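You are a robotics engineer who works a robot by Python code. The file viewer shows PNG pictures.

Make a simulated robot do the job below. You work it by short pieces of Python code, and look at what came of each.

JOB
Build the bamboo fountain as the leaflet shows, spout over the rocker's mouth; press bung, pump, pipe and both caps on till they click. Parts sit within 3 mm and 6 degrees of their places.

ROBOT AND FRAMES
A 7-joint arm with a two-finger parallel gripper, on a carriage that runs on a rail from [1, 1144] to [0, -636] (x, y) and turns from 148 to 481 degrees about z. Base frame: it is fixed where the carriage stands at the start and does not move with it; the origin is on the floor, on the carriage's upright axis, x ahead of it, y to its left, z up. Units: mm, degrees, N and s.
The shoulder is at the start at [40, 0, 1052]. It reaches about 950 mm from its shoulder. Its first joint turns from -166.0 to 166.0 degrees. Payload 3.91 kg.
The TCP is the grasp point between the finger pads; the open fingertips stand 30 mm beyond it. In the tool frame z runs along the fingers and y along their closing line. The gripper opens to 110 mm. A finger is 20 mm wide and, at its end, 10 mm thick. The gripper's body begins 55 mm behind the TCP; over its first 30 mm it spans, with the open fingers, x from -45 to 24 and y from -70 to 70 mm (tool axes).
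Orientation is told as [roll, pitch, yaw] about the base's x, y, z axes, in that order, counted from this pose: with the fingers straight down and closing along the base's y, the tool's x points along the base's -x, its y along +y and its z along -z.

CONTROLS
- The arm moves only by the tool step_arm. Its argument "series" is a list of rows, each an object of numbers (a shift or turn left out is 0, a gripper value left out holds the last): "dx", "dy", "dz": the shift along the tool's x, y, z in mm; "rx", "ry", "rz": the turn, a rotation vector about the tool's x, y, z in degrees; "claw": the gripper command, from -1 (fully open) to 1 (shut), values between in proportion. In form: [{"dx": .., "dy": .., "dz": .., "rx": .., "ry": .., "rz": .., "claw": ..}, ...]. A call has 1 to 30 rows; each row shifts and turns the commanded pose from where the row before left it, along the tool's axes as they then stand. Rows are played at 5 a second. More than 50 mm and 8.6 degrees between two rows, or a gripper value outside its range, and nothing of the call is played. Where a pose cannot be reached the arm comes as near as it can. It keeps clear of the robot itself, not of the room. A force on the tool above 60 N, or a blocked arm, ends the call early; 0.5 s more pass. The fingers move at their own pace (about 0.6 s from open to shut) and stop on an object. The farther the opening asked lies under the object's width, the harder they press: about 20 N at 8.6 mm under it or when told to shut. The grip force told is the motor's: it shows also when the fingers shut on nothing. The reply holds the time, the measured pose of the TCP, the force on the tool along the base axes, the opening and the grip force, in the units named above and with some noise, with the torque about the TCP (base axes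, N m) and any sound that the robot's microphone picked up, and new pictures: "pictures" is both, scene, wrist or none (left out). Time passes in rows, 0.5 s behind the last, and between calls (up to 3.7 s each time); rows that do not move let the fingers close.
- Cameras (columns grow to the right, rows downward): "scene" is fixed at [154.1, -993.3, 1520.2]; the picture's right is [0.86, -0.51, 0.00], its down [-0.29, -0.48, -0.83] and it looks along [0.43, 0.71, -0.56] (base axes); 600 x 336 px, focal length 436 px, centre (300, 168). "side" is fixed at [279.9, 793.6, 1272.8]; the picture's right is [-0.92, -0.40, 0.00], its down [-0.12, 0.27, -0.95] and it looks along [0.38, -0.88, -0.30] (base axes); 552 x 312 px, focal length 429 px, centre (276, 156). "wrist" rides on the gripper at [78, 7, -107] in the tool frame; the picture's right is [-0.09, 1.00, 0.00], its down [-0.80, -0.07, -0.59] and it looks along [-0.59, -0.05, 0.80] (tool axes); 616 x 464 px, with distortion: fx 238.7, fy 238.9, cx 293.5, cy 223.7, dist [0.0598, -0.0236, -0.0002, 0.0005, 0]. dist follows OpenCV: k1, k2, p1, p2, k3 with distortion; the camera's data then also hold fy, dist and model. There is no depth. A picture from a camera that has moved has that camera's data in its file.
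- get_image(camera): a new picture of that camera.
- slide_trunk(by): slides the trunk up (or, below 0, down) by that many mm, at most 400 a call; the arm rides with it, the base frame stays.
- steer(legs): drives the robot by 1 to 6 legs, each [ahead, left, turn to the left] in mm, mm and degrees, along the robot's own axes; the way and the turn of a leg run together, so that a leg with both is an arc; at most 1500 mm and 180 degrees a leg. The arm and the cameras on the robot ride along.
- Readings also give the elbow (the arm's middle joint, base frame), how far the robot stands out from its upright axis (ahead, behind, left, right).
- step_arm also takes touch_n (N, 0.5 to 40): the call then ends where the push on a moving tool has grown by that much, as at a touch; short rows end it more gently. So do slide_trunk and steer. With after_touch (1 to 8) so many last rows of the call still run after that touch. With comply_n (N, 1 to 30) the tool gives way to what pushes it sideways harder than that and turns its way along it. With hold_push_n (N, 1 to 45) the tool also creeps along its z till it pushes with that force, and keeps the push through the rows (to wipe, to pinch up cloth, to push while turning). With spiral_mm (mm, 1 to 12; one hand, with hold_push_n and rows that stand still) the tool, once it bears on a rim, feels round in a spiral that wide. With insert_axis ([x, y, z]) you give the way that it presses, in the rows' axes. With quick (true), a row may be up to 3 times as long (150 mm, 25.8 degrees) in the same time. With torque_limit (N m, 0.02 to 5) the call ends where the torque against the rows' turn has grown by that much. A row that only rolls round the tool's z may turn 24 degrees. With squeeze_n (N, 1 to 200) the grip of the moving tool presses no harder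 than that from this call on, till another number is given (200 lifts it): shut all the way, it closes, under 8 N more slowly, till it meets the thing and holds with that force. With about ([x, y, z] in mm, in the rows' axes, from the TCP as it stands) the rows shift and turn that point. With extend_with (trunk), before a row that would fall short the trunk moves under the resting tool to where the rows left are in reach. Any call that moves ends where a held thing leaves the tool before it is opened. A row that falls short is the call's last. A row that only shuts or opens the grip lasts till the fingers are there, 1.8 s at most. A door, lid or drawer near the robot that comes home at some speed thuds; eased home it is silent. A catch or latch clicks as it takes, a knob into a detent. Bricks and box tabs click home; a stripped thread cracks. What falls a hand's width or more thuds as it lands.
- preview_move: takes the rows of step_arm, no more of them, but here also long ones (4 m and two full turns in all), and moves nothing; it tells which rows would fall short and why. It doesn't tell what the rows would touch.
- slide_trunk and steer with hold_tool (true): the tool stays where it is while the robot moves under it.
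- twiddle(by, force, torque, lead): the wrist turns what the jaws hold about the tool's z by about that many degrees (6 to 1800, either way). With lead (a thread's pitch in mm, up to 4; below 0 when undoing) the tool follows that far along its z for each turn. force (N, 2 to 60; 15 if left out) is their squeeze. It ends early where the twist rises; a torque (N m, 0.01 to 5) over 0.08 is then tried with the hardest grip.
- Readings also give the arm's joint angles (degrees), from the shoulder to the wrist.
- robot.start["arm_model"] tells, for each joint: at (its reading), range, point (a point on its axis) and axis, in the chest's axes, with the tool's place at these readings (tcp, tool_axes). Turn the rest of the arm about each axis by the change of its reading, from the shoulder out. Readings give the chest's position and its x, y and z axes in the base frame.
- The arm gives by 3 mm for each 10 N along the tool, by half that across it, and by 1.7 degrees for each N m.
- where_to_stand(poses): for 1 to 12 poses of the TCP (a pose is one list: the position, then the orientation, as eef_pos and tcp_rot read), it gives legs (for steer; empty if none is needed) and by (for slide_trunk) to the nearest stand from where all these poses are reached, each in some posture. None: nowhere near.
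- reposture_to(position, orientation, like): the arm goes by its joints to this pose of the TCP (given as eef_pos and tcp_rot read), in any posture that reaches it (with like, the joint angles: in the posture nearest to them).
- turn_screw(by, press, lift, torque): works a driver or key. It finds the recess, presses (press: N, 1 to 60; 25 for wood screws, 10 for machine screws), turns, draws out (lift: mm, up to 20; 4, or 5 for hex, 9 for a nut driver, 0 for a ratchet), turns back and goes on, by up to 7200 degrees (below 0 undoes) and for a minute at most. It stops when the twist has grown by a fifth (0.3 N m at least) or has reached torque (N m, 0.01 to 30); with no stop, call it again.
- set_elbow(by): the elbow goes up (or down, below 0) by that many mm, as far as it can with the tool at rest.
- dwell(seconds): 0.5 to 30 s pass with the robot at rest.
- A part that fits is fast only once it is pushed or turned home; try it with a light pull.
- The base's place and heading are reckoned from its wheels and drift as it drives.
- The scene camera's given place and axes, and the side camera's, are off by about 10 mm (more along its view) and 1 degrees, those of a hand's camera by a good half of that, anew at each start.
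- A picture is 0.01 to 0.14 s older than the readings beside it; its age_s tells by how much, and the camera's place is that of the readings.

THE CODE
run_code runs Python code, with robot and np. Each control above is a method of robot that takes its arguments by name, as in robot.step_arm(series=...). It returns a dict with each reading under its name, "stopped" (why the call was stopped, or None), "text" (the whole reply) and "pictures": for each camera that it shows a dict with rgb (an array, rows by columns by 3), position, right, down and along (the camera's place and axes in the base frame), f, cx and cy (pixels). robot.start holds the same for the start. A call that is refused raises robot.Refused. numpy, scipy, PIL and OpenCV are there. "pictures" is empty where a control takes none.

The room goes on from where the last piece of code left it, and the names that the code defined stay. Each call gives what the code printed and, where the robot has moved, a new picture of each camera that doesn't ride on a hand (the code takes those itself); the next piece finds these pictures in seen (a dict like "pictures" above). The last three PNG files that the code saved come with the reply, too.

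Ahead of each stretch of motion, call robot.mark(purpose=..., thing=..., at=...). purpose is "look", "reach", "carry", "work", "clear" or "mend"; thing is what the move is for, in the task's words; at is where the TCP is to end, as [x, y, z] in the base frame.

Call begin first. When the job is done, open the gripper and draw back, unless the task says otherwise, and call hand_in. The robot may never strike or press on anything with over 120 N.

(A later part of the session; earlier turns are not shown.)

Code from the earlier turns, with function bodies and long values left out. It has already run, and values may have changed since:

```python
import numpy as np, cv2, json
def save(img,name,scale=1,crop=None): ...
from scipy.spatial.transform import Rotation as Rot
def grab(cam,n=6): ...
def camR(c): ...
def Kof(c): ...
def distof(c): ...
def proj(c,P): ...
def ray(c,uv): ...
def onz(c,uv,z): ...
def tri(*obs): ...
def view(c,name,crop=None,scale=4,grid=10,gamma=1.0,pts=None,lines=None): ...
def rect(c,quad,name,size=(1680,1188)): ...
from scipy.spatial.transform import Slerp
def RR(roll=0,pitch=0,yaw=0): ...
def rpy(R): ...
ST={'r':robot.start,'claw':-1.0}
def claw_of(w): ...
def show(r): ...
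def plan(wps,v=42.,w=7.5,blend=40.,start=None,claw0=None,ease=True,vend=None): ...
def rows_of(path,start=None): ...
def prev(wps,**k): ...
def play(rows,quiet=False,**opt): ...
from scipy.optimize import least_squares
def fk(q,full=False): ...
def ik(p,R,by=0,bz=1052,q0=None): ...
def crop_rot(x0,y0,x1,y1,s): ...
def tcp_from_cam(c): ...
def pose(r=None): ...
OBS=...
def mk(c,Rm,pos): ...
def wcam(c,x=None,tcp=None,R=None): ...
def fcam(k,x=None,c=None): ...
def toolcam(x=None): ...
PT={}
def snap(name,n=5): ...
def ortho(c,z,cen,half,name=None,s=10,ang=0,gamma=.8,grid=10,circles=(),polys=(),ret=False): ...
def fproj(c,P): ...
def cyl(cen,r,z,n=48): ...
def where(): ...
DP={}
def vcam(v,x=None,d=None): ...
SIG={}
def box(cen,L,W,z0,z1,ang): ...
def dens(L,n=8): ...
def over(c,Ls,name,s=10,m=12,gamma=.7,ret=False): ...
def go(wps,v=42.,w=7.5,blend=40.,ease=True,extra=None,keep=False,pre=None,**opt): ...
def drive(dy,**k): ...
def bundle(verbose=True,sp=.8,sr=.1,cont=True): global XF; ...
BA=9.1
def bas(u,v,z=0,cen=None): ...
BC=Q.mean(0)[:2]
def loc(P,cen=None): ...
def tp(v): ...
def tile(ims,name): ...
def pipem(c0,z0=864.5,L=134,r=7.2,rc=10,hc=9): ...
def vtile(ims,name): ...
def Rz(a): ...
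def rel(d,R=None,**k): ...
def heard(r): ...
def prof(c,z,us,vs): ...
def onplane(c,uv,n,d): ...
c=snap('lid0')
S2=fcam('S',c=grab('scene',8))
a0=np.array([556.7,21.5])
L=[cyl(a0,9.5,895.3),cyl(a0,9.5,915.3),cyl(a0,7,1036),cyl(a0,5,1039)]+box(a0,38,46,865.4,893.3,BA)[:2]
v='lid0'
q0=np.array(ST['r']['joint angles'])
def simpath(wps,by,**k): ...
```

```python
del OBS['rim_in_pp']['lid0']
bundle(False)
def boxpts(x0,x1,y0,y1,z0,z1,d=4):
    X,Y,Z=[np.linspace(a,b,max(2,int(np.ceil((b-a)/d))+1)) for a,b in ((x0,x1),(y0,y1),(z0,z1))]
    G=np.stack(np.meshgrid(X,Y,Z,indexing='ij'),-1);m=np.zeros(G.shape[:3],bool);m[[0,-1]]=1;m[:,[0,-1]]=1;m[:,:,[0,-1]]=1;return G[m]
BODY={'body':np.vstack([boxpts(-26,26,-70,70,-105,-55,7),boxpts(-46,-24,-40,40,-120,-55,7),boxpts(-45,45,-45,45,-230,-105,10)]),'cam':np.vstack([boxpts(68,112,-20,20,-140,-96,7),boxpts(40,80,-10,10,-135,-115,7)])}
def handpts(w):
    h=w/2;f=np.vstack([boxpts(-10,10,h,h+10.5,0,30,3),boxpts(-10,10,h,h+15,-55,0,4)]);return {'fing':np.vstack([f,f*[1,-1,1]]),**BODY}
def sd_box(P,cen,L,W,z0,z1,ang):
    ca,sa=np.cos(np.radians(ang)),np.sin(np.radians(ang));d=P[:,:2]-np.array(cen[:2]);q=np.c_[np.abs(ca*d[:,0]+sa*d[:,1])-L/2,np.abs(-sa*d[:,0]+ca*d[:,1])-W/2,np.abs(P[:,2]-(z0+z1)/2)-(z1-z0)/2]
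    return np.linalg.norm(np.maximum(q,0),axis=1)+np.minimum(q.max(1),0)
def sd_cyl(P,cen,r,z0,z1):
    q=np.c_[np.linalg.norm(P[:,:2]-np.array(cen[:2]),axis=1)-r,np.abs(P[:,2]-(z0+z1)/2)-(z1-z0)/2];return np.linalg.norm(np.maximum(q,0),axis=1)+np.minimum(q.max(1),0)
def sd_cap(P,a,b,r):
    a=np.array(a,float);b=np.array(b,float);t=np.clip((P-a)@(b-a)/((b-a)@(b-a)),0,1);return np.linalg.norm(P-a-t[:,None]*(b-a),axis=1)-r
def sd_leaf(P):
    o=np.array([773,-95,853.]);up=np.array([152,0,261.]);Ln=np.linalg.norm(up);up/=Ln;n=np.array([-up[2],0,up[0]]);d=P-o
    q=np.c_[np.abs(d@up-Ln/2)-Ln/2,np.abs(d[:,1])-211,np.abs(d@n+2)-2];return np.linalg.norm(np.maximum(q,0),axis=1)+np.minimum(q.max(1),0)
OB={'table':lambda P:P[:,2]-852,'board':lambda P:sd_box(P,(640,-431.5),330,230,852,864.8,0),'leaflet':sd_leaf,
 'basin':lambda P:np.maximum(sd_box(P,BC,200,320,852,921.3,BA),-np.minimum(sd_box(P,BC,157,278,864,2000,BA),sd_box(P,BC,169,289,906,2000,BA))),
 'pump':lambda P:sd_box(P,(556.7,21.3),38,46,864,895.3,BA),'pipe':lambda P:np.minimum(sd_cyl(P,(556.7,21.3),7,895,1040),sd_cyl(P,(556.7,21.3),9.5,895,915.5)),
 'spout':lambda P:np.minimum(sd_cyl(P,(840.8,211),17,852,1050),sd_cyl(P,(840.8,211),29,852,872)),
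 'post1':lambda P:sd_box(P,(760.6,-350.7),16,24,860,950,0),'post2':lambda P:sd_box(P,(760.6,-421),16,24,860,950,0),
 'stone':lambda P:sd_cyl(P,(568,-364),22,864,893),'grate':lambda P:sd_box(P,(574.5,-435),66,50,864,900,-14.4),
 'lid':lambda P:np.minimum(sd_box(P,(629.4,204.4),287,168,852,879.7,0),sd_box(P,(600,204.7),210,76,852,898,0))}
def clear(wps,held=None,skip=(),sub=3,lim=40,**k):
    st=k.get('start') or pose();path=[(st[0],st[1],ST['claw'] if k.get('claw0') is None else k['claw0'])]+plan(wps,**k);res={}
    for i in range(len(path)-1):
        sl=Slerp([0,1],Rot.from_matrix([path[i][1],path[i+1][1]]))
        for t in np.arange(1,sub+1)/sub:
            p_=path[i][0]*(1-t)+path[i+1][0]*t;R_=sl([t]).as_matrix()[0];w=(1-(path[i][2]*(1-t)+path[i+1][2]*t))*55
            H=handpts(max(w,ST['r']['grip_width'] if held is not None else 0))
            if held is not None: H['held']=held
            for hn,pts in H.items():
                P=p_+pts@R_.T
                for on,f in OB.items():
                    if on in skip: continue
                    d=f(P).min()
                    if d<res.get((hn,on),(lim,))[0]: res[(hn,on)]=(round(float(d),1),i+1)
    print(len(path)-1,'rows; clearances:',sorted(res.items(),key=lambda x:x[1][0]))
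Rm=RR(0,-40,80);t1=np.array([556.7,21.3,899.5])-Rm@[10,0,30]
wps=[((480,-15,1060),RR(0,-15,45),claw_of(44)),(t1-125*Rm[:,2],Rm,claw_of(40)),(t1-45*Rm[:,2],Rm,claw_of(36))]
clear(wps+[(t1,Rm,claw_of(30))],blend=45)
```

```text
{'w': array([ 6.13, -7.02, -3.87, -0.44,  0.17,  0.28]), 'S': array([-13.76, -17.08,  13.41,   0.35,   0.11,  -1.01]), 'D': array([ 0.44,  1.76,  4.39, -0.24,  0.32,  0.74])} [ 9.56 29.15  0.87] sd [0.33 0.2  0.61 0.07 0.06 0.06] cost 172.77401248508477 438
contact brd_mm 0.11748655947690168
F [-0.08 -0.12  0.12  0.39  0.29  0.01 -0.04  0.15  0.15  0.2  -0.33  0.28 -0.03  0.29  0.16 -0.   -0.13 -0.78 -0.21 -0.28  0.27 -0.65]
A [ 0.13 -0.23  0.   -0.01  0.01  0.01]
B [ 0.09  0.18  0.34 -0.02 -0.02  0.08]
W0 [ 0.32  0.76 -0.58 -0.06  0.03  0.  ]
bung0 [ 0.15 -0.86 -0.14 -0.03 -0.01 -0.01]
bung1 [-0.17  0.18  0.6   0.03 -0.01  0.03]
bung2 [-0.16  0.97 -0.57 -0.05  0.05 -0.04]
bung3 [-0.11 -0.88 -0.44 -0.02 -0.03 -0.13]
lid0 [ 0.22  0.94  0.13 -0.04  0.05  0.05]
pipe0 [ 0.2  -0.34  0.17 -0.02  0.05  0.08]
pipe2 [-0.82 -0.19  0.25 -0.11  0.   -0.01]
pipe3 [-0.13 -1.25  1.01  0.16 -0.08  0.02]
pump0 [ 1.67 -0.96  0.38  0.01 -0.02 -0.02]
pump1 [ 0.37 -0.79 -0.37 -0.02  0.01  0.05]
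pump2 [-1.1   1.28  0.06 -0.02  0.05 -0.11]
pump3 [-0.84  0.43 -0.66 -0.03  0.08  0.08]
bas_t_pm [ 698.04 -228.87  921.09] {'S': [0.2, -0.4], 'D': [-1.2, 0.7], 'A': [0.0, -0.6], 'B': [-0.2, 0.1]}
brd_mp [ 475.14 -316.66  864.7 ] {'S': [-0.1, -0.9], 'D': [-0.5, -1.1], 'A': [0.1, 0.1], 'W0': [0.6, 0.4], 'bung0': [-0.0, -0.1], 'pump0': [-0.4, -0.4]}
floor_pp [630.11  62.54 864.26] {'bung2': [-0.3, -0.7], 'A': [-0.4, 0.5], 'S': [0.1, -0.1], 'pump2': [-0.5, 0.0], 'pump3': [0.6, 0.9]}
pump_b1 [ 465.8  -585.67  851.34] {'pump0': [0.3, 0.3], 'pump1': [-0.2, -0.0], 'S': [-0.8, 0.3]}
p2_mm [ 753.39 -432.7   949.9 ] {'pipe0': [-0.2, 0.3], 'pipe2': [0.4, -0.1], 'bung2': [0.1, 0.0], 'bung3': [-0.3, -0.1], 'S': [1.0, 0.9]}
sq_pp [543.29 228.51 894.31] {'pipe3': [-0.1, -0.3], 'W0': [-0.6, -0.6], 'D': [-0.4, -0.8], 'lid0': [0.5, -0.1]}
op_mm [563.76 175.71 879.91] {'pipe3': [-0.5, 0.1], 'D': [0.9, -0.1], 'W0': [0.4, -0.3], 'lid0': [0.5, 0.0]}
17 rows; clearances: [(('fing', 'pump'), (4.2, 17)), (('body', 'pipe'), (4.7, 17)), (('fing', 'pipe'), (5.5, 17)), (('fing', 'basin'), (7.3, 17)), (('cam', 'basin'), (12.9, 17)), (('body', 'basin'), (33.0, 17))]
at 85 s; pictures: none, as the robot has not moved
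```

```python
Rm=RR(0,-40,88);t1=np.array([556.7,21.3,900])-Rm@[10,0,30]
wps=[((483,-20,1060),RR(0,-15,48),claw_of(44)),(t1-125*Rm[:,2],Rm,claw_of(40)),(t1-45*Rm[:,2],Rm,claw_of(36))]
clear(wps+[(t1-[0,0,5],Rm,claw_of(25))],blend=45)
robot.mark(purpose='mend',thing='pipe',at=list(t1))
r=go(wps,blend=45);q,R=where()
c=snap('pipe13');a0=np.array([556.7,21.3])
L=[cyl(a0,9.5,895.3),cyl(a0,9.5,915.3)]+box(a0,38,46,865.4,893.3,BA)[:2]
over(c,L,'a.png',s=9,m=20,gamma=.55);view(c,'b.png',None,2.5,grid=20,gamma=.7)
```

```text
18 rows; clearances: [(('fing', 'pump'), (-0.3, 18)), (('fing', 'pipe'), (3.0, 18)), (('body', 'pipe'), (4.7, 18)), (('fing', 'basin'), (10.7, 18)), (('cam', 'basin'), (27.6, 18)), (('body', 'basin'), (28.5, 18))]
stopped: None | eef_pos=[555.6, -19.5, 963.5] tcp_rot=[-0.5, -40.1, 88.4] contact_force=[-0.6, 0.7, -0.7] ft_torque=[0.02, -0.03, -0.04] grip_width=36.4 grip_force=0.0 joint angles=[43.6, 44.5, 52.7, 103.6, 8.8, 44.7, -95.2] robot x, y, heading=[-2.4, -101.5, 0.1]
   > joints allow a turn about the tool's z of: [300.0, -130.0]
TCP [555.5  -19.03 962.27] [ -0.54 -40.07  88.35]
at 89 s; pictures: scene, side, a.png, b.png
```

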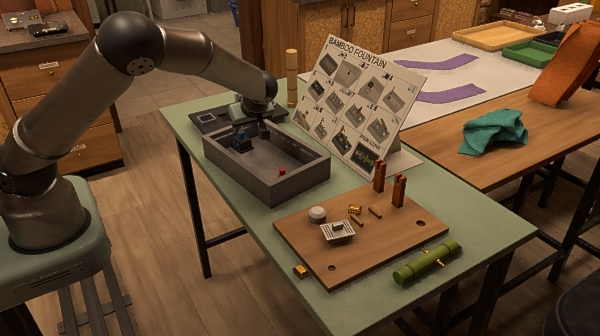

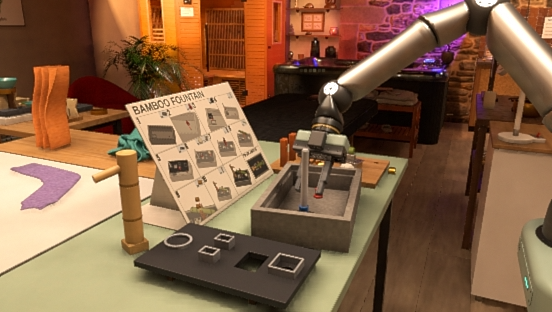

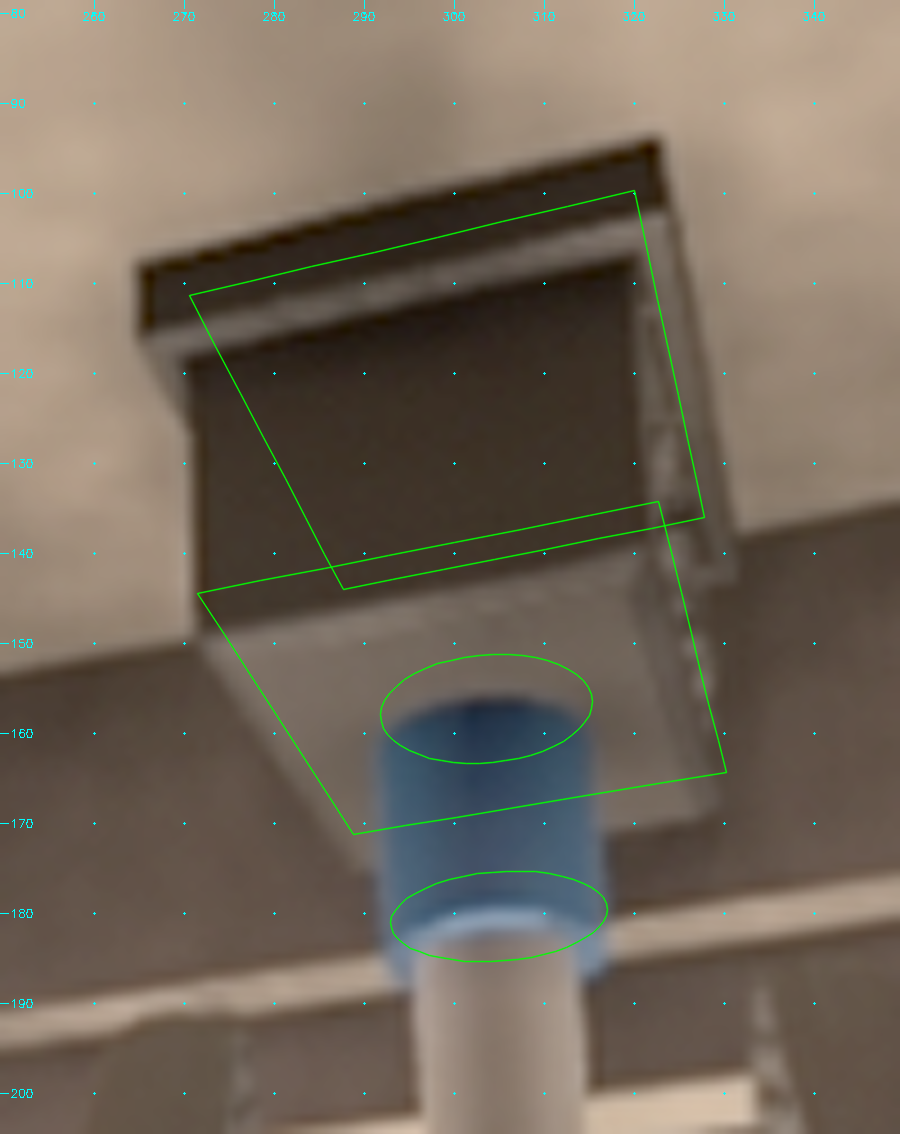

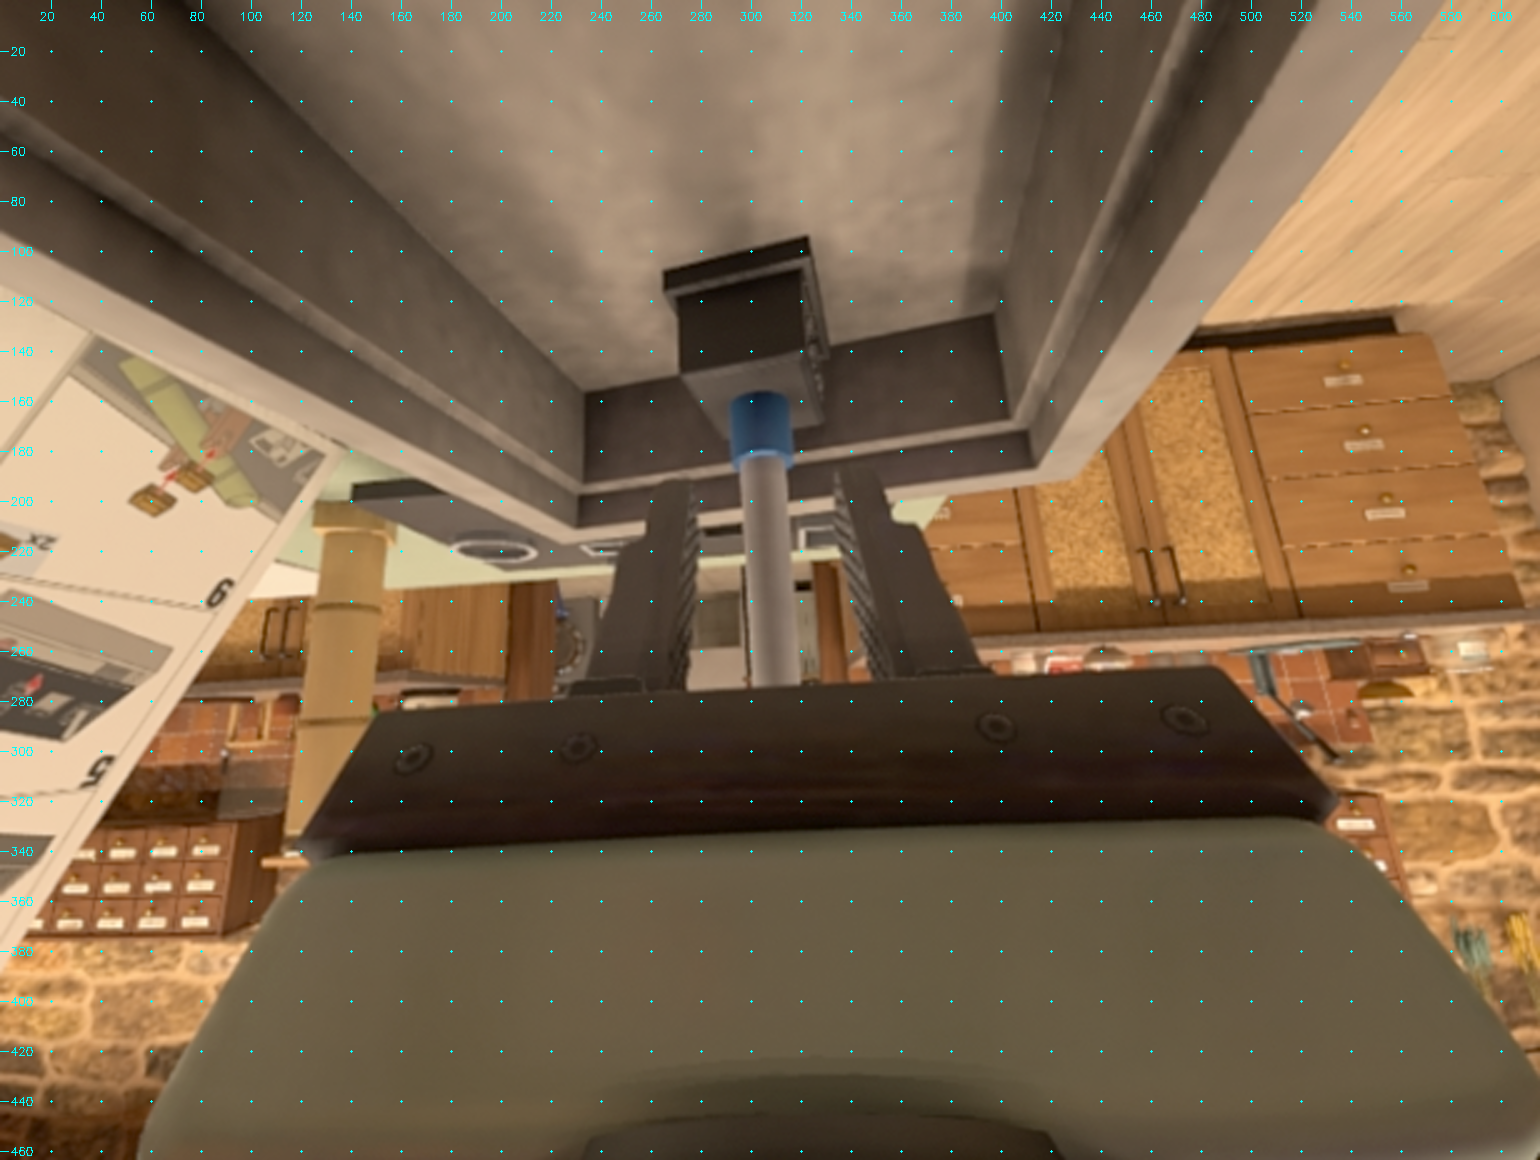

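```python
def localize(v,obs,sig=(3,3,1.5,.12,.12,.25),quiet=False):
    P=np.array([PT[k] if isinstance(k,str) else k for k,_ in obs],float);UV=np.array([uv for _,uv in obs],float)
    f=lambda d:np.r_[((fproj(vcam(v,None,d),P)-UV)/.4).ravel(),d/np.array(sig)]
    s=least_squares(f,np.zeros(6),loss='soft_l1',f_scale=2);DP[v]=s.x
    if not quiet: print(v,'offset',s.x,'sd',np.sqrt(np.diag(np.linalg.inv(s.jac.T@s.jac))),'res',(s.fun[:-6]*.4).round(1))
    return vcam(v)
view(c,'a.png',(215,110,435,225),7,gamma=.6)
```

```text
at 89 s; pictures: a.png
```

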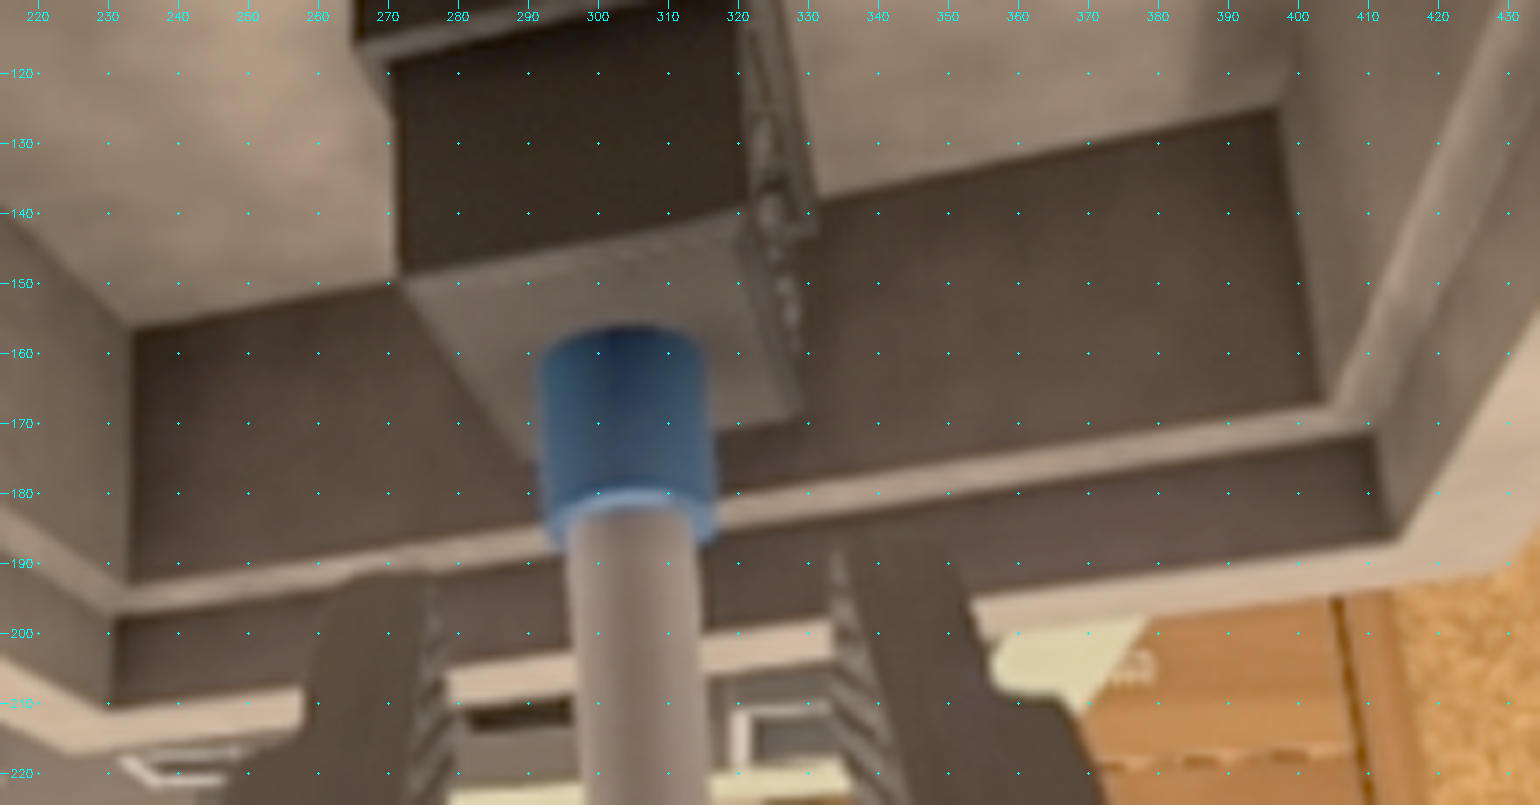

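```python
c=localize('pipe13',[('floor_pp',(233.3,156.7)),('ledge_pp',(232.7,193.3)),('rim_in_pp',(230.3,211.3)),('rim_in_mp',(414.5,186.7)),('bas_t_pp',(225,217.3)),('fr_b_pm',(264.7,107.7)),('fr_b_mm',(323,93.5)),('fr_ti_pm',(270,118.5)),('fr_ti_mm',(320.3,107.2))])
for z in (895.3,897.5):
    L=[cyl(a0,9.5,z),cyl(a0,9.5,z+20)]+box(a0,38,46,z-30,z-2,BA)[:2]
    over(c,L,'a.png' if z<896 else 'b.png',s=8,m=15,gamma=.55)
over(vcam('lid0'),L+[cyl(a0,7,z+141),cyl(a0,5,z+144)],'c.png',s=6,gamma=.6)
```

```text
pipe13 offset [-0.19 -0.16  0.48 -0.01  0.04  0.02] sd [0.26 0.38 0.31 0.11 0.1  0.14] res [-0.1 -0.2  0.9  0.4  0.   0.2 -0.3  0.5  0.  -0.3 -0.2  0.2  0.1  0.3 -0.7 -0.2  0.4 -1.1]
at 89 s; pictures: a.png, b.png, c.png
```

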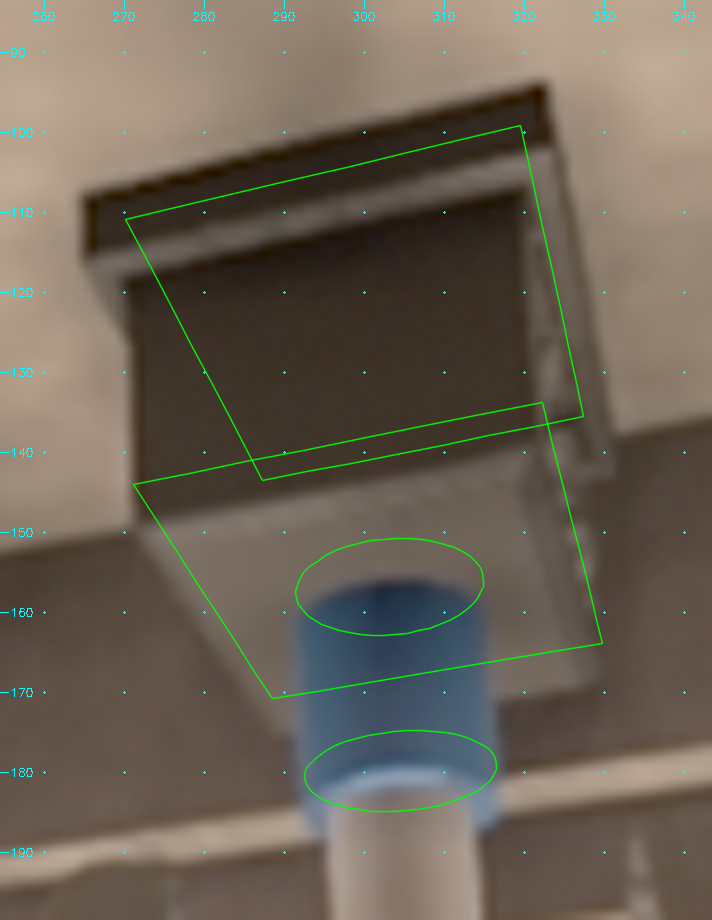

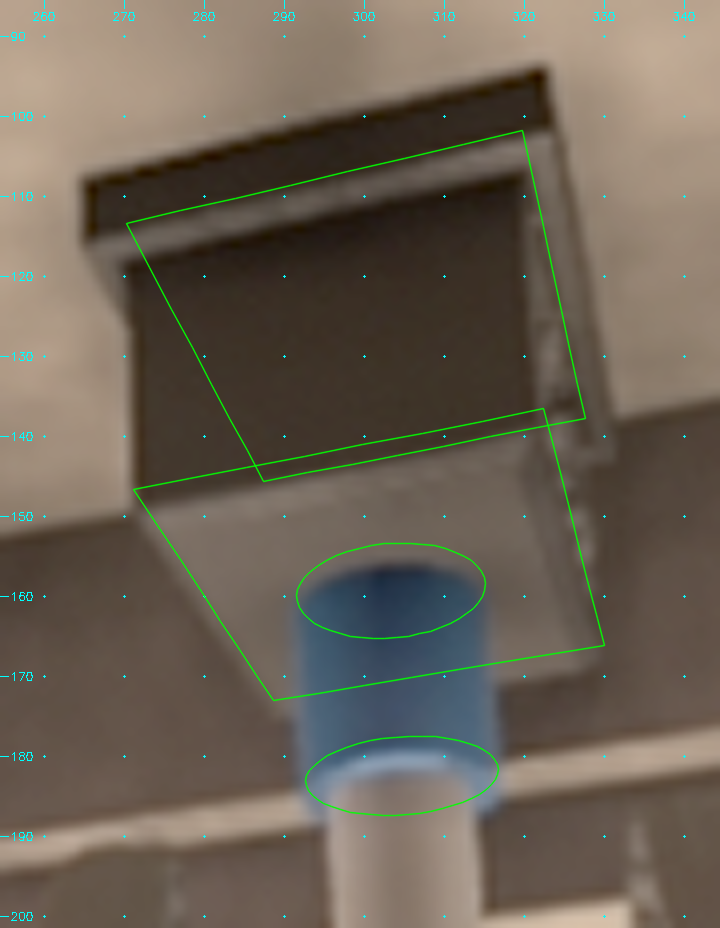

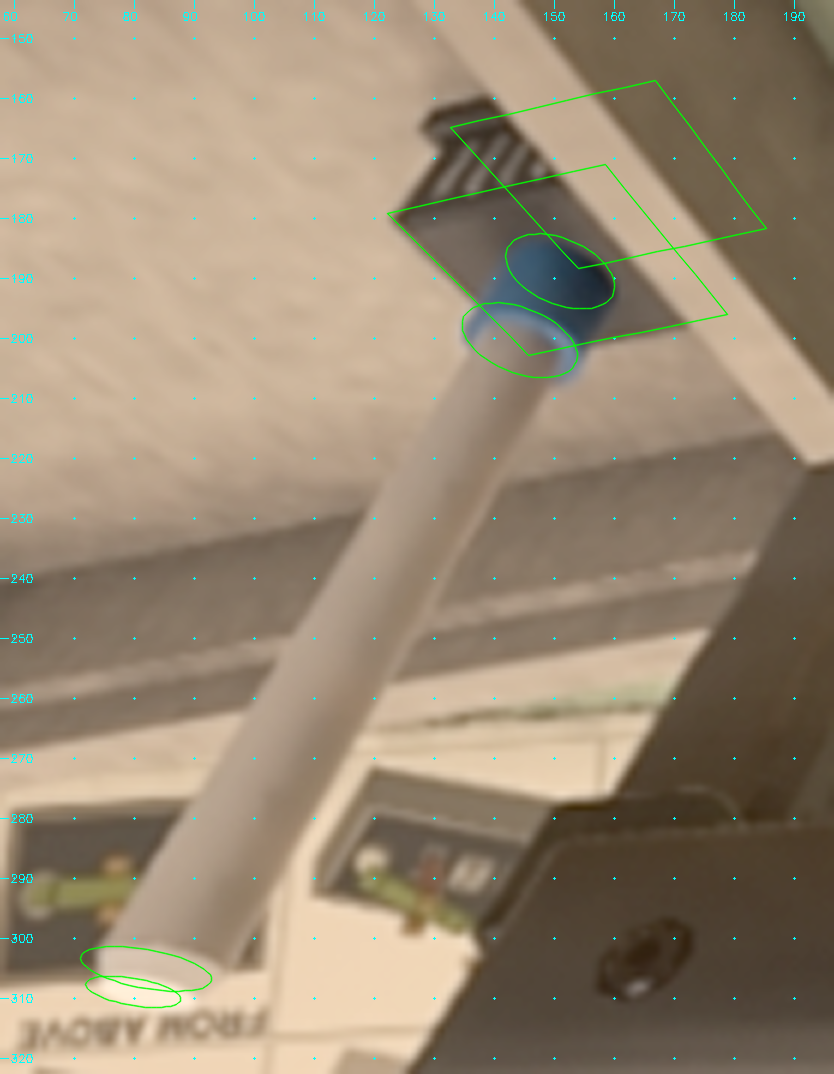

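```python
a0=np.array([556.4,22.3]);t1=np.array([a0[0],a0[1],902.5])-Rm@[10,0,30]
ST['cmd']=tp('pipe13')
r=go([(t1,Rm,claw_of(30))],v=18,keep=True)
r=play([dict(claw=1.0)]);q,R=where()
c=snap('pipe14');view(c,'a.png',(230,100,390,260),6,gamma=.55)
r=play([rel([0,0,1.5],R)]*4,touch_n=3.5);where()
c=snap('pipe15');view(c,'b.png',(230,100,390,260),6,gamma=.55)
```

```text
stopped: None | eef_pos=[556.2, 11.1, 933.1] tcp_rot=[0.4, -39.9, 87.8] contact_force=[0.4, 0.1, -0.1] ft_torque=[0.0, -0.04, -0.02] grip_width=29.4 grip_force=0.0 joint angles=[38.8, 47.3, 50.8, 104.1, 8.0, 40.2, -93.6] robot x, y, heading=[-2.4, -101.5, 0.1]
   > joints allow a turn about the tool's z of: [300.0, -130.0]
stopped: None | eef_pos=[556.1, 11.0, 933.2] tcp_rot=[0.5, -39.9, 87.8] contact_force=[-0.7, -0.5, -0.3] ft_torque=[-0.02, -0.02, -0.01] grip_width=17.9 grip_force=19.7 joint angles=[38.9, 47.3, 50.8, 104.2, 8.0, 40.2, -93.6] robot x, y, heading=[-2.4, -101.5, 0.1]
   > mean force: [0.24, 0.06, -0.14]
   > joints allow a turn about the tool's z of: [300.0, -130.0]
TCP [556.24  10.93 933.43] [  0.39 -39.78  87.82]
stopped: None | eef_pos=[557.2, 11.1, 940.5] tcp_rot=[0.4, -39.9, 87.8] contact_force=[0.7, 0.8, -1.9] ft_torque=[-0.02, -0.03, 0.03] grip_width=17.9 grip_force=19.7 joint angles=[39.0, 46.7, 51.1, 103.9, 8.2, 40.9, -93.3] robot x, y, heading=[-2.4, -101.5, 0.1]
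   > joints allow a turn about the tool's z of: [300.0, -130.0]
TCP [557.02  11.73 939.32] [  0.35 -39.77  87.86]
at 93 s; pictures: scene, side, a.png, b.png
```

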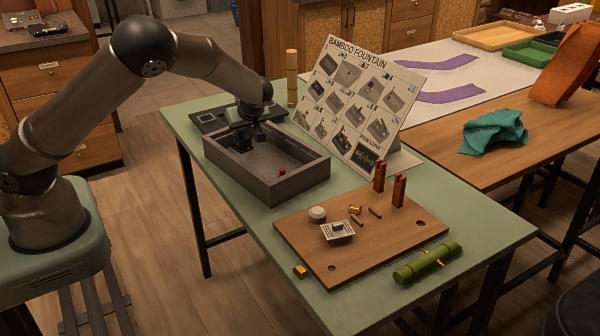

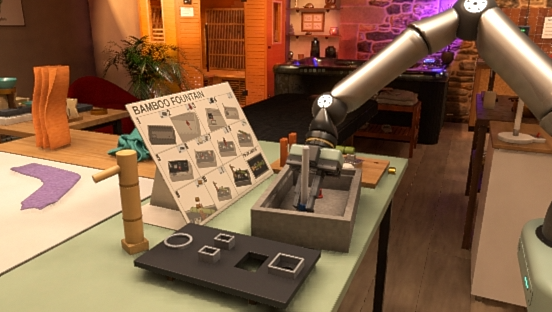

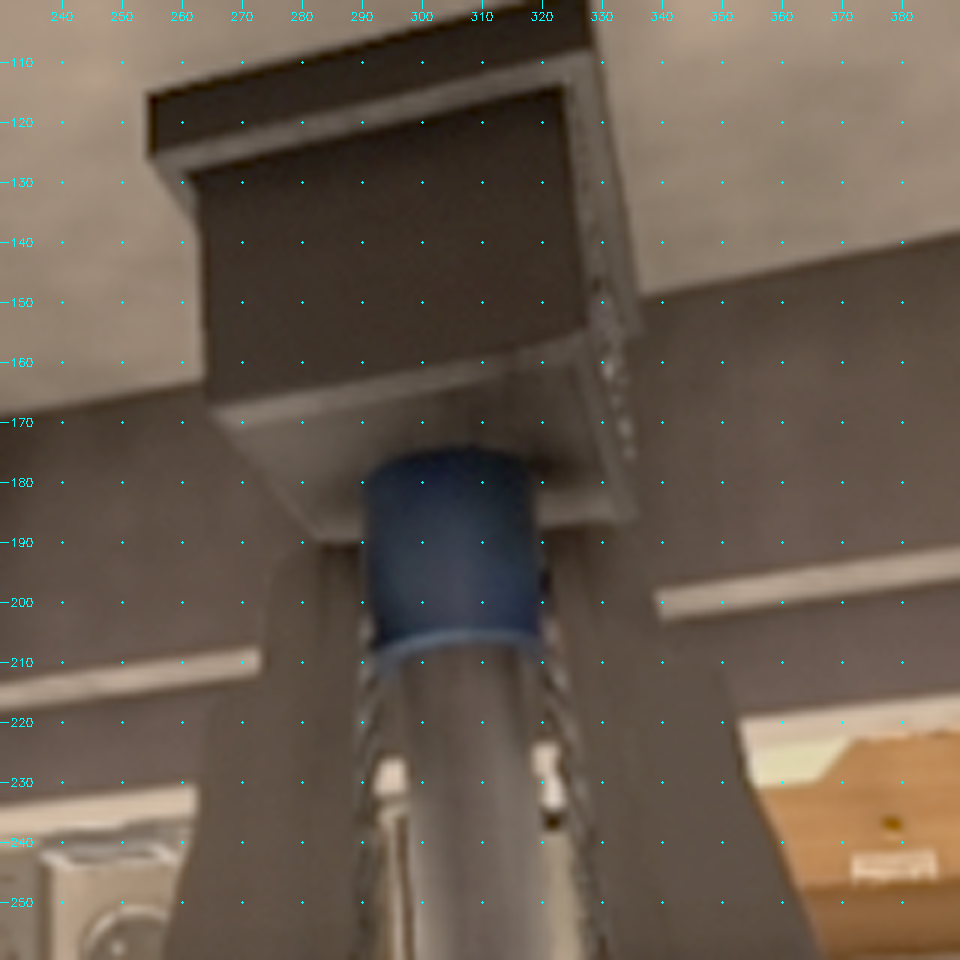

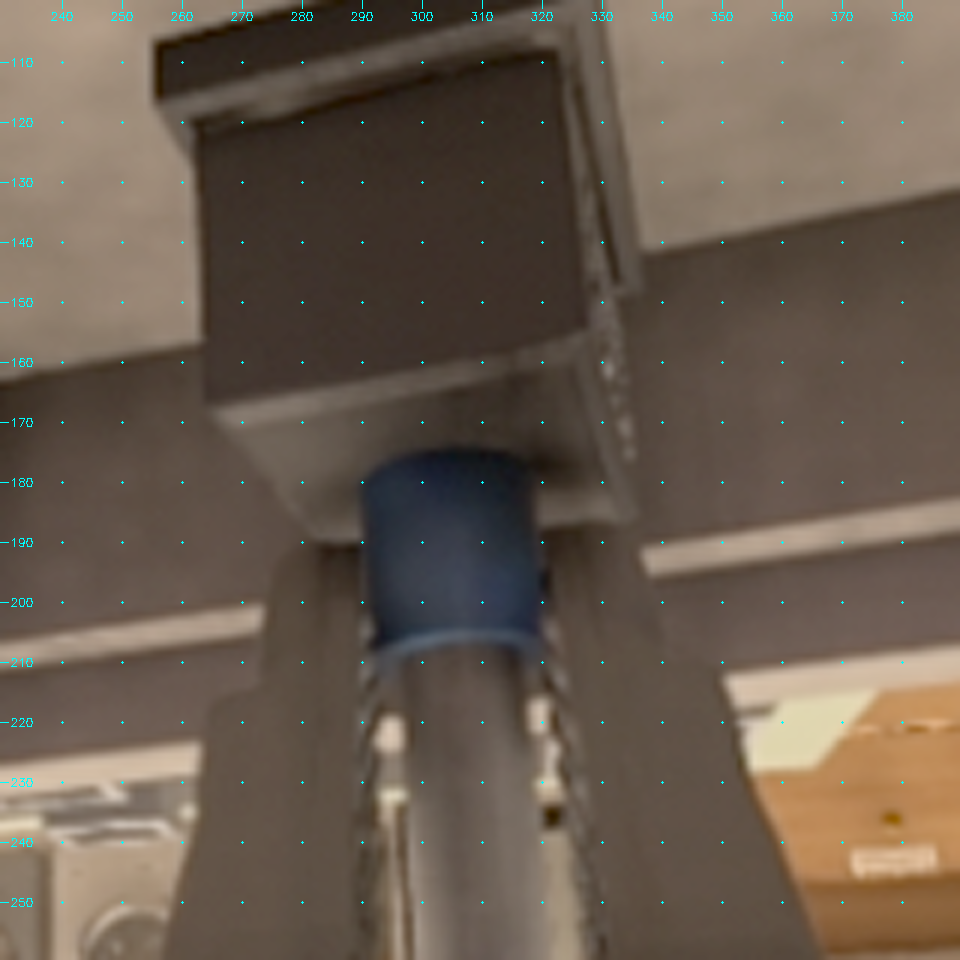

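```python
robot.mark(purpose='mend',thing='pump with pipe',at=list(q))
r=play([rel([0,0,d],R) for d in (5,10,9,2,-2,-9,-8,-3)]);where()
r=play([rel([0,0,-2],R)]*5,touch_n=3.5);q,_=where()
c=snap('pipe16');view(c,'a.png',(230,100,390,260),6,gamma=.55)
```

```text
stopped: None | eef_pos=[556.3, 11.9, 943.6] tcp_rot=[0.4, -39.9, 87.8] contact_force=[-0.8, -0.1, -1.2] ft_torque=[-0.03, 0.06, 0.01] grip_width=17.9 grip_force=19.7 joint angles=[39.2, 46.4, 51.4, 103.9, 8.2, 41.2, -93.1] robot x, y, heading=[-2.4, -101.5, 0.1]
   > joints allow a turn about the tool's z of: [300.0, -130.0]
TCP [557.84  11.29 942.03] [  0.37 -39.69  87.88]
stopped: None | eef_pos=[556.3, 10.5, 934.0] tcp_rot=[0.4, -39.9, 87.8] contact_force=[-1.0, -0.3, 1.4] ft_torque=[-0.03, 0.01, 0.0] grip_width=17.9 grip_force=20.1 joint angles=[38.9, 47.4, 50.9, 104.1, 7.8, 40.3, -93.5] robot x, y, heading=[-2.4, -101.5, 0.1]
   > joints allow a turn about the tool's z of: [300.0, -130.0]
TCP [555.98  10.48 932.63] [  0.47 -39.83  87.87]
at 97 s; pictures: scene, side, a.png
```

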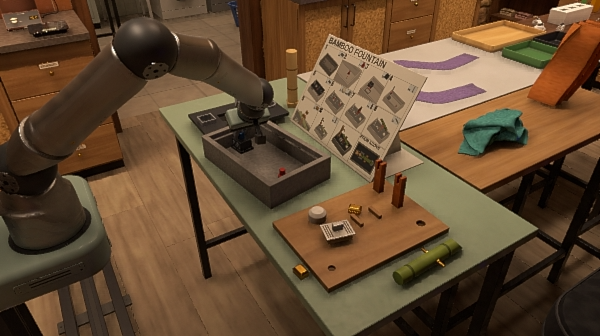

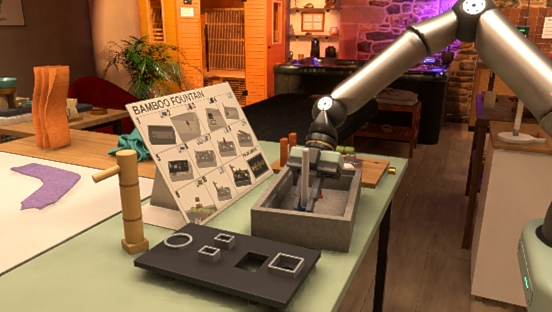

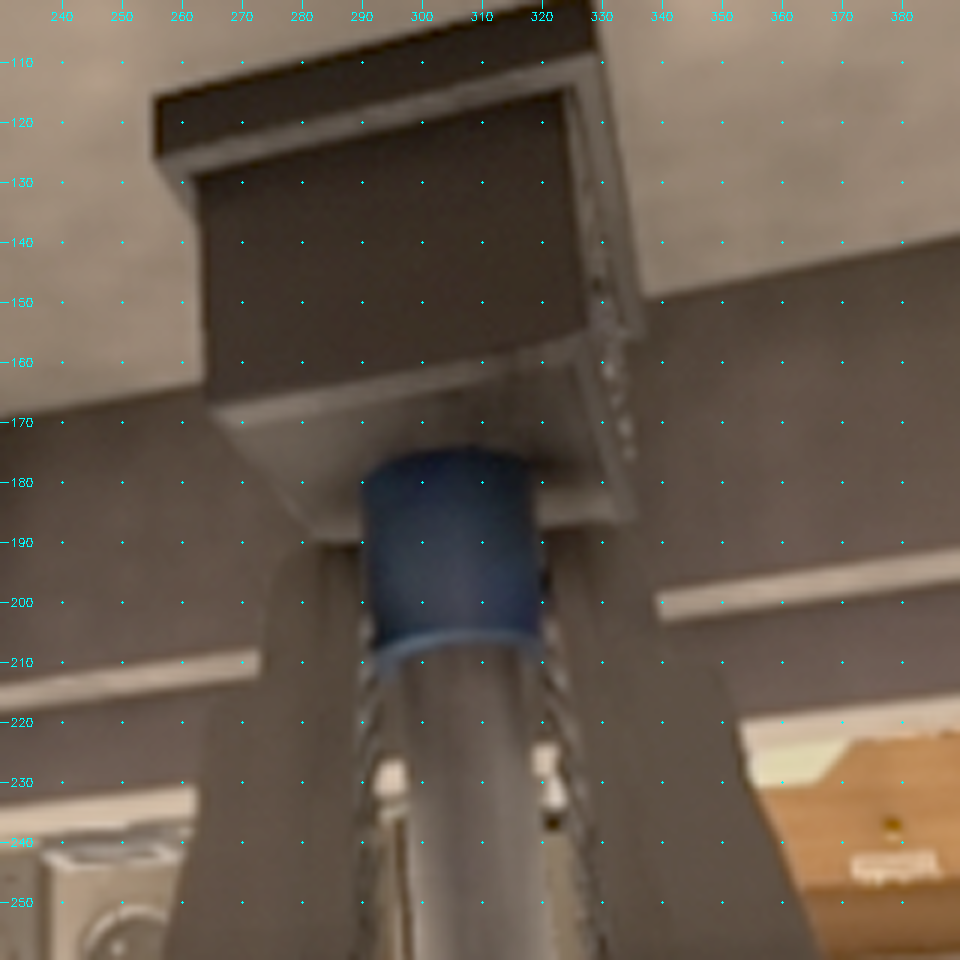

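```python
robot.mark(purpose='work',thing='pump',at=list(q+[0,0,-5]))
play([dict(claw=claw_of(25))])
r=play([rel([0,0,-2],R),rel([0,0,-2],R)]+[rel([0,0,-1.5],R)]*10,touch_n=24);q,_=where()
c=snap('pipe17');view(c,'a.png',(230,100,390,285),6,gamma=.55)
```

```text
stopped: None | eef_pos=[556.2, 10.5, 933.5] tcp_rot=[0.4, -39.9, 87.8] contact_force=[0.1, 0.1, 0.7] ft_torque=[0.02, -0.01, 0.0] grip_width=25.0 grip_force=0.0 joint angles=[38.9, 47.4, 50.9, 104.1, 7.7, 40.2, -93.5] robot x, y, heading=[-2.4, -101.5, 0.1]
   > mean force: [0.03, -0.18, 0.23]
   > joints allow a turn about the tool's z of: [300.0, -130.0]
stopped: stopped in row 10: the force on the tool changed by as much as was asked; the commanded pose now lies on the row's line, as far along as the tool got | eef_pos=[558.1, 9.5, 927.4] tcp_rot=[0.2, -40.5, 87.9] contact_force=[1.0, -0.9, 3.1] ft_torque=[0.02, -0.04, 0.01] grip_width=25.3 grip_force=0.2 joint angles=[39.2, 48.4, 51.0, 104.1, 7.7, 39.5, -94.1] robot x, y, heading=[-2.4, -101.6, 0.1]
   > joints allow a turn about the tool's z of: [300.0, -130.0]
   > heard: snap
   > stopped in row 10: the force on the tool changed by as much as was asked; the commanded pose now lies on the row's line, as far along as the tool got
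TCP [558.25  10.23 927.42] [ -0.03 -40.34  88.04]
at 100 s; pictures: scene, side, a.png
```

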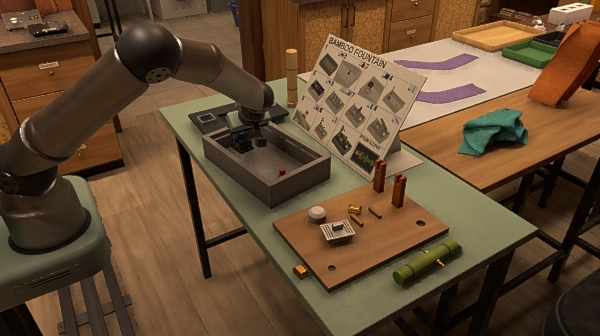

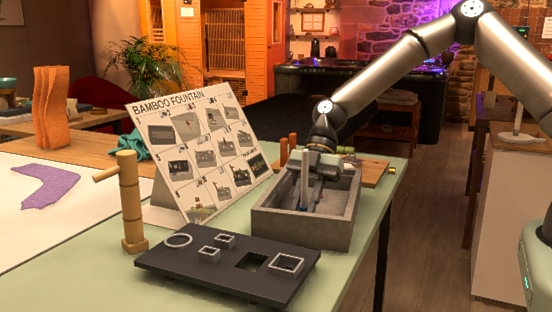

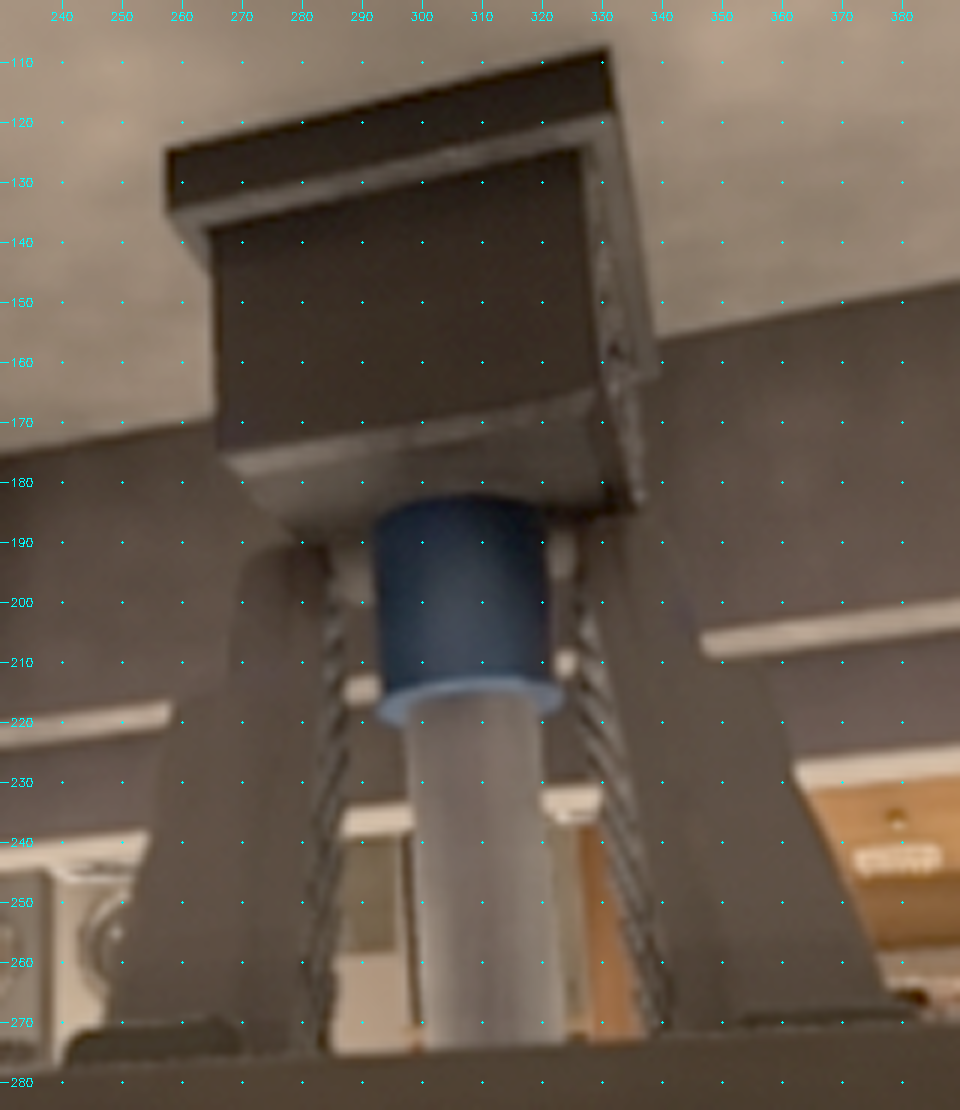

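```python
q,R=pose()
w1=[(q+[0,0,4]-8*R[:,2],R,claw_of(44)),(q+[0,0,6]-75*R[:,2],R,claw_of(60))]
clear(w1,v=18,blend=6)
robot.mark(purpose='clear',thing='pump',at=list(w1[-1][0]))
r=go(w1,v=18,blend=6)
wps=[((610,-70,1075),RR(0,-15,60),claw_of(80)),((655,90,1075),RR(0,0,5),claw_of(98)),((648,205,1010),RR(),claw_of(98)),((648,205,958),RR(),claw_of(98))]
clear(wps+[((648,205,912),RR())],blend=50,skip=('lid',));prev(wps,blend=50)
```

```text
7 rows; clearances: [(('fing', 'pipe'), (2.8, 1)), (('fing', 'pump'), (4.6, 1)), (('body', 'pipe'), (5.6, 1)), (('fing', 'basin'), (11.0, 1)), (('cam', 'basin'), (29.6, 1)), (('body', 'basin'), (33.0, 1))]
stopped: None | eef_pos=[555.6, -37.3, 990.2] tcp_rot=[0.4, -39.9, 87.7] contact_force=[-0.6, -0.2, 0.4] ft_torque=[0.02, 0.01, -0.01] grip_width=59.2 grip_force=0.1 joint angles=[46.3, 42.3, 54.1, 102.1, 9.1, 49.4, -94.6] robot x, y, heading=[-2.4, -101.5, 0.1]
   > joints allow a turn about the tool's z of: [300.0, -130.0]
20 rows; clearances: [(('fing', 'pipe'), (21.0, 8)), (('fing', 'table'), (30.0, 20)), (('fing', 'basin'), (40.0, 1))]
19 rows
every row is in reach
at 102 s; pictures: scene, side
```

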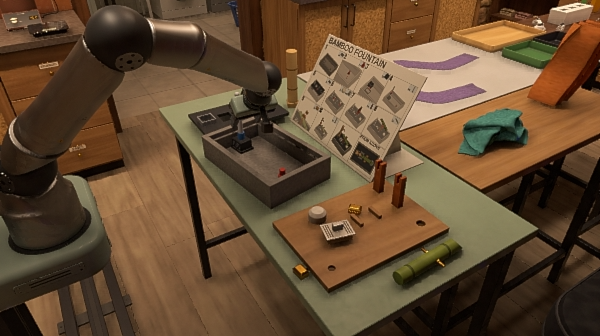

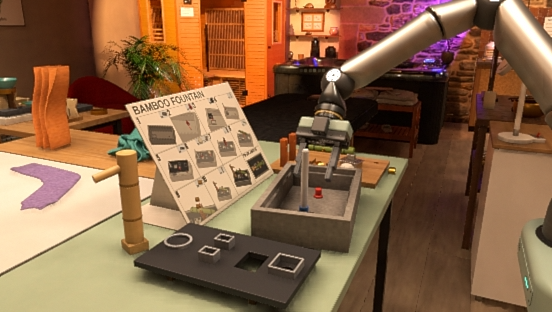

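```python
wps=[((615,-70,1090),RR(0,-15,60),claw_of(76)),((660,90,1090),RR(0,0,5),claw_of(98)),((648,205,1015),RR(),claw_of(98)),((648,205,958),RR(),claw_of(98))]
clear(wps,blend=50,skip=('lid',))
robot.mark(purpose='reach',thing='lid',at=[648,205,911])
r=go(wps,blend=50);q,R=where()
c=snap('lid1');view(c,'a.png',None,2.5,grid=20,gamma=.8)
ortho(c,898,(655.2,204.7),(35,55),'b.png',s=10,grid=5,gamma=.7)
```

```text
19 rows; clearances: [(('fing', 'pipe'), (32.8, 2))]
stopped: None | eef_pos=[648.9, 204.9, 959.2] tcp_rot=[0.3, 0.3, -0.3] contact_force=[0.6, -0.2, -0.5] ft_torque=[-0.01, -0.01, 0.01] grip_width=98.3 grip_force=0.0 joint angles=[-20.0, 54.3, 14.4, 55.4, -11.9, 71.7, 32.7] robot x, y, heading=[-2.4, -101.5, 0.1]
   > joints allow a turn about the tool's z of: [160.0, -220.0]
TCP [648.82 203.52 959.85] [ 0.31  0.46 -0.19]
at 106 s; pictures: scene, side, a.png, b.png
```

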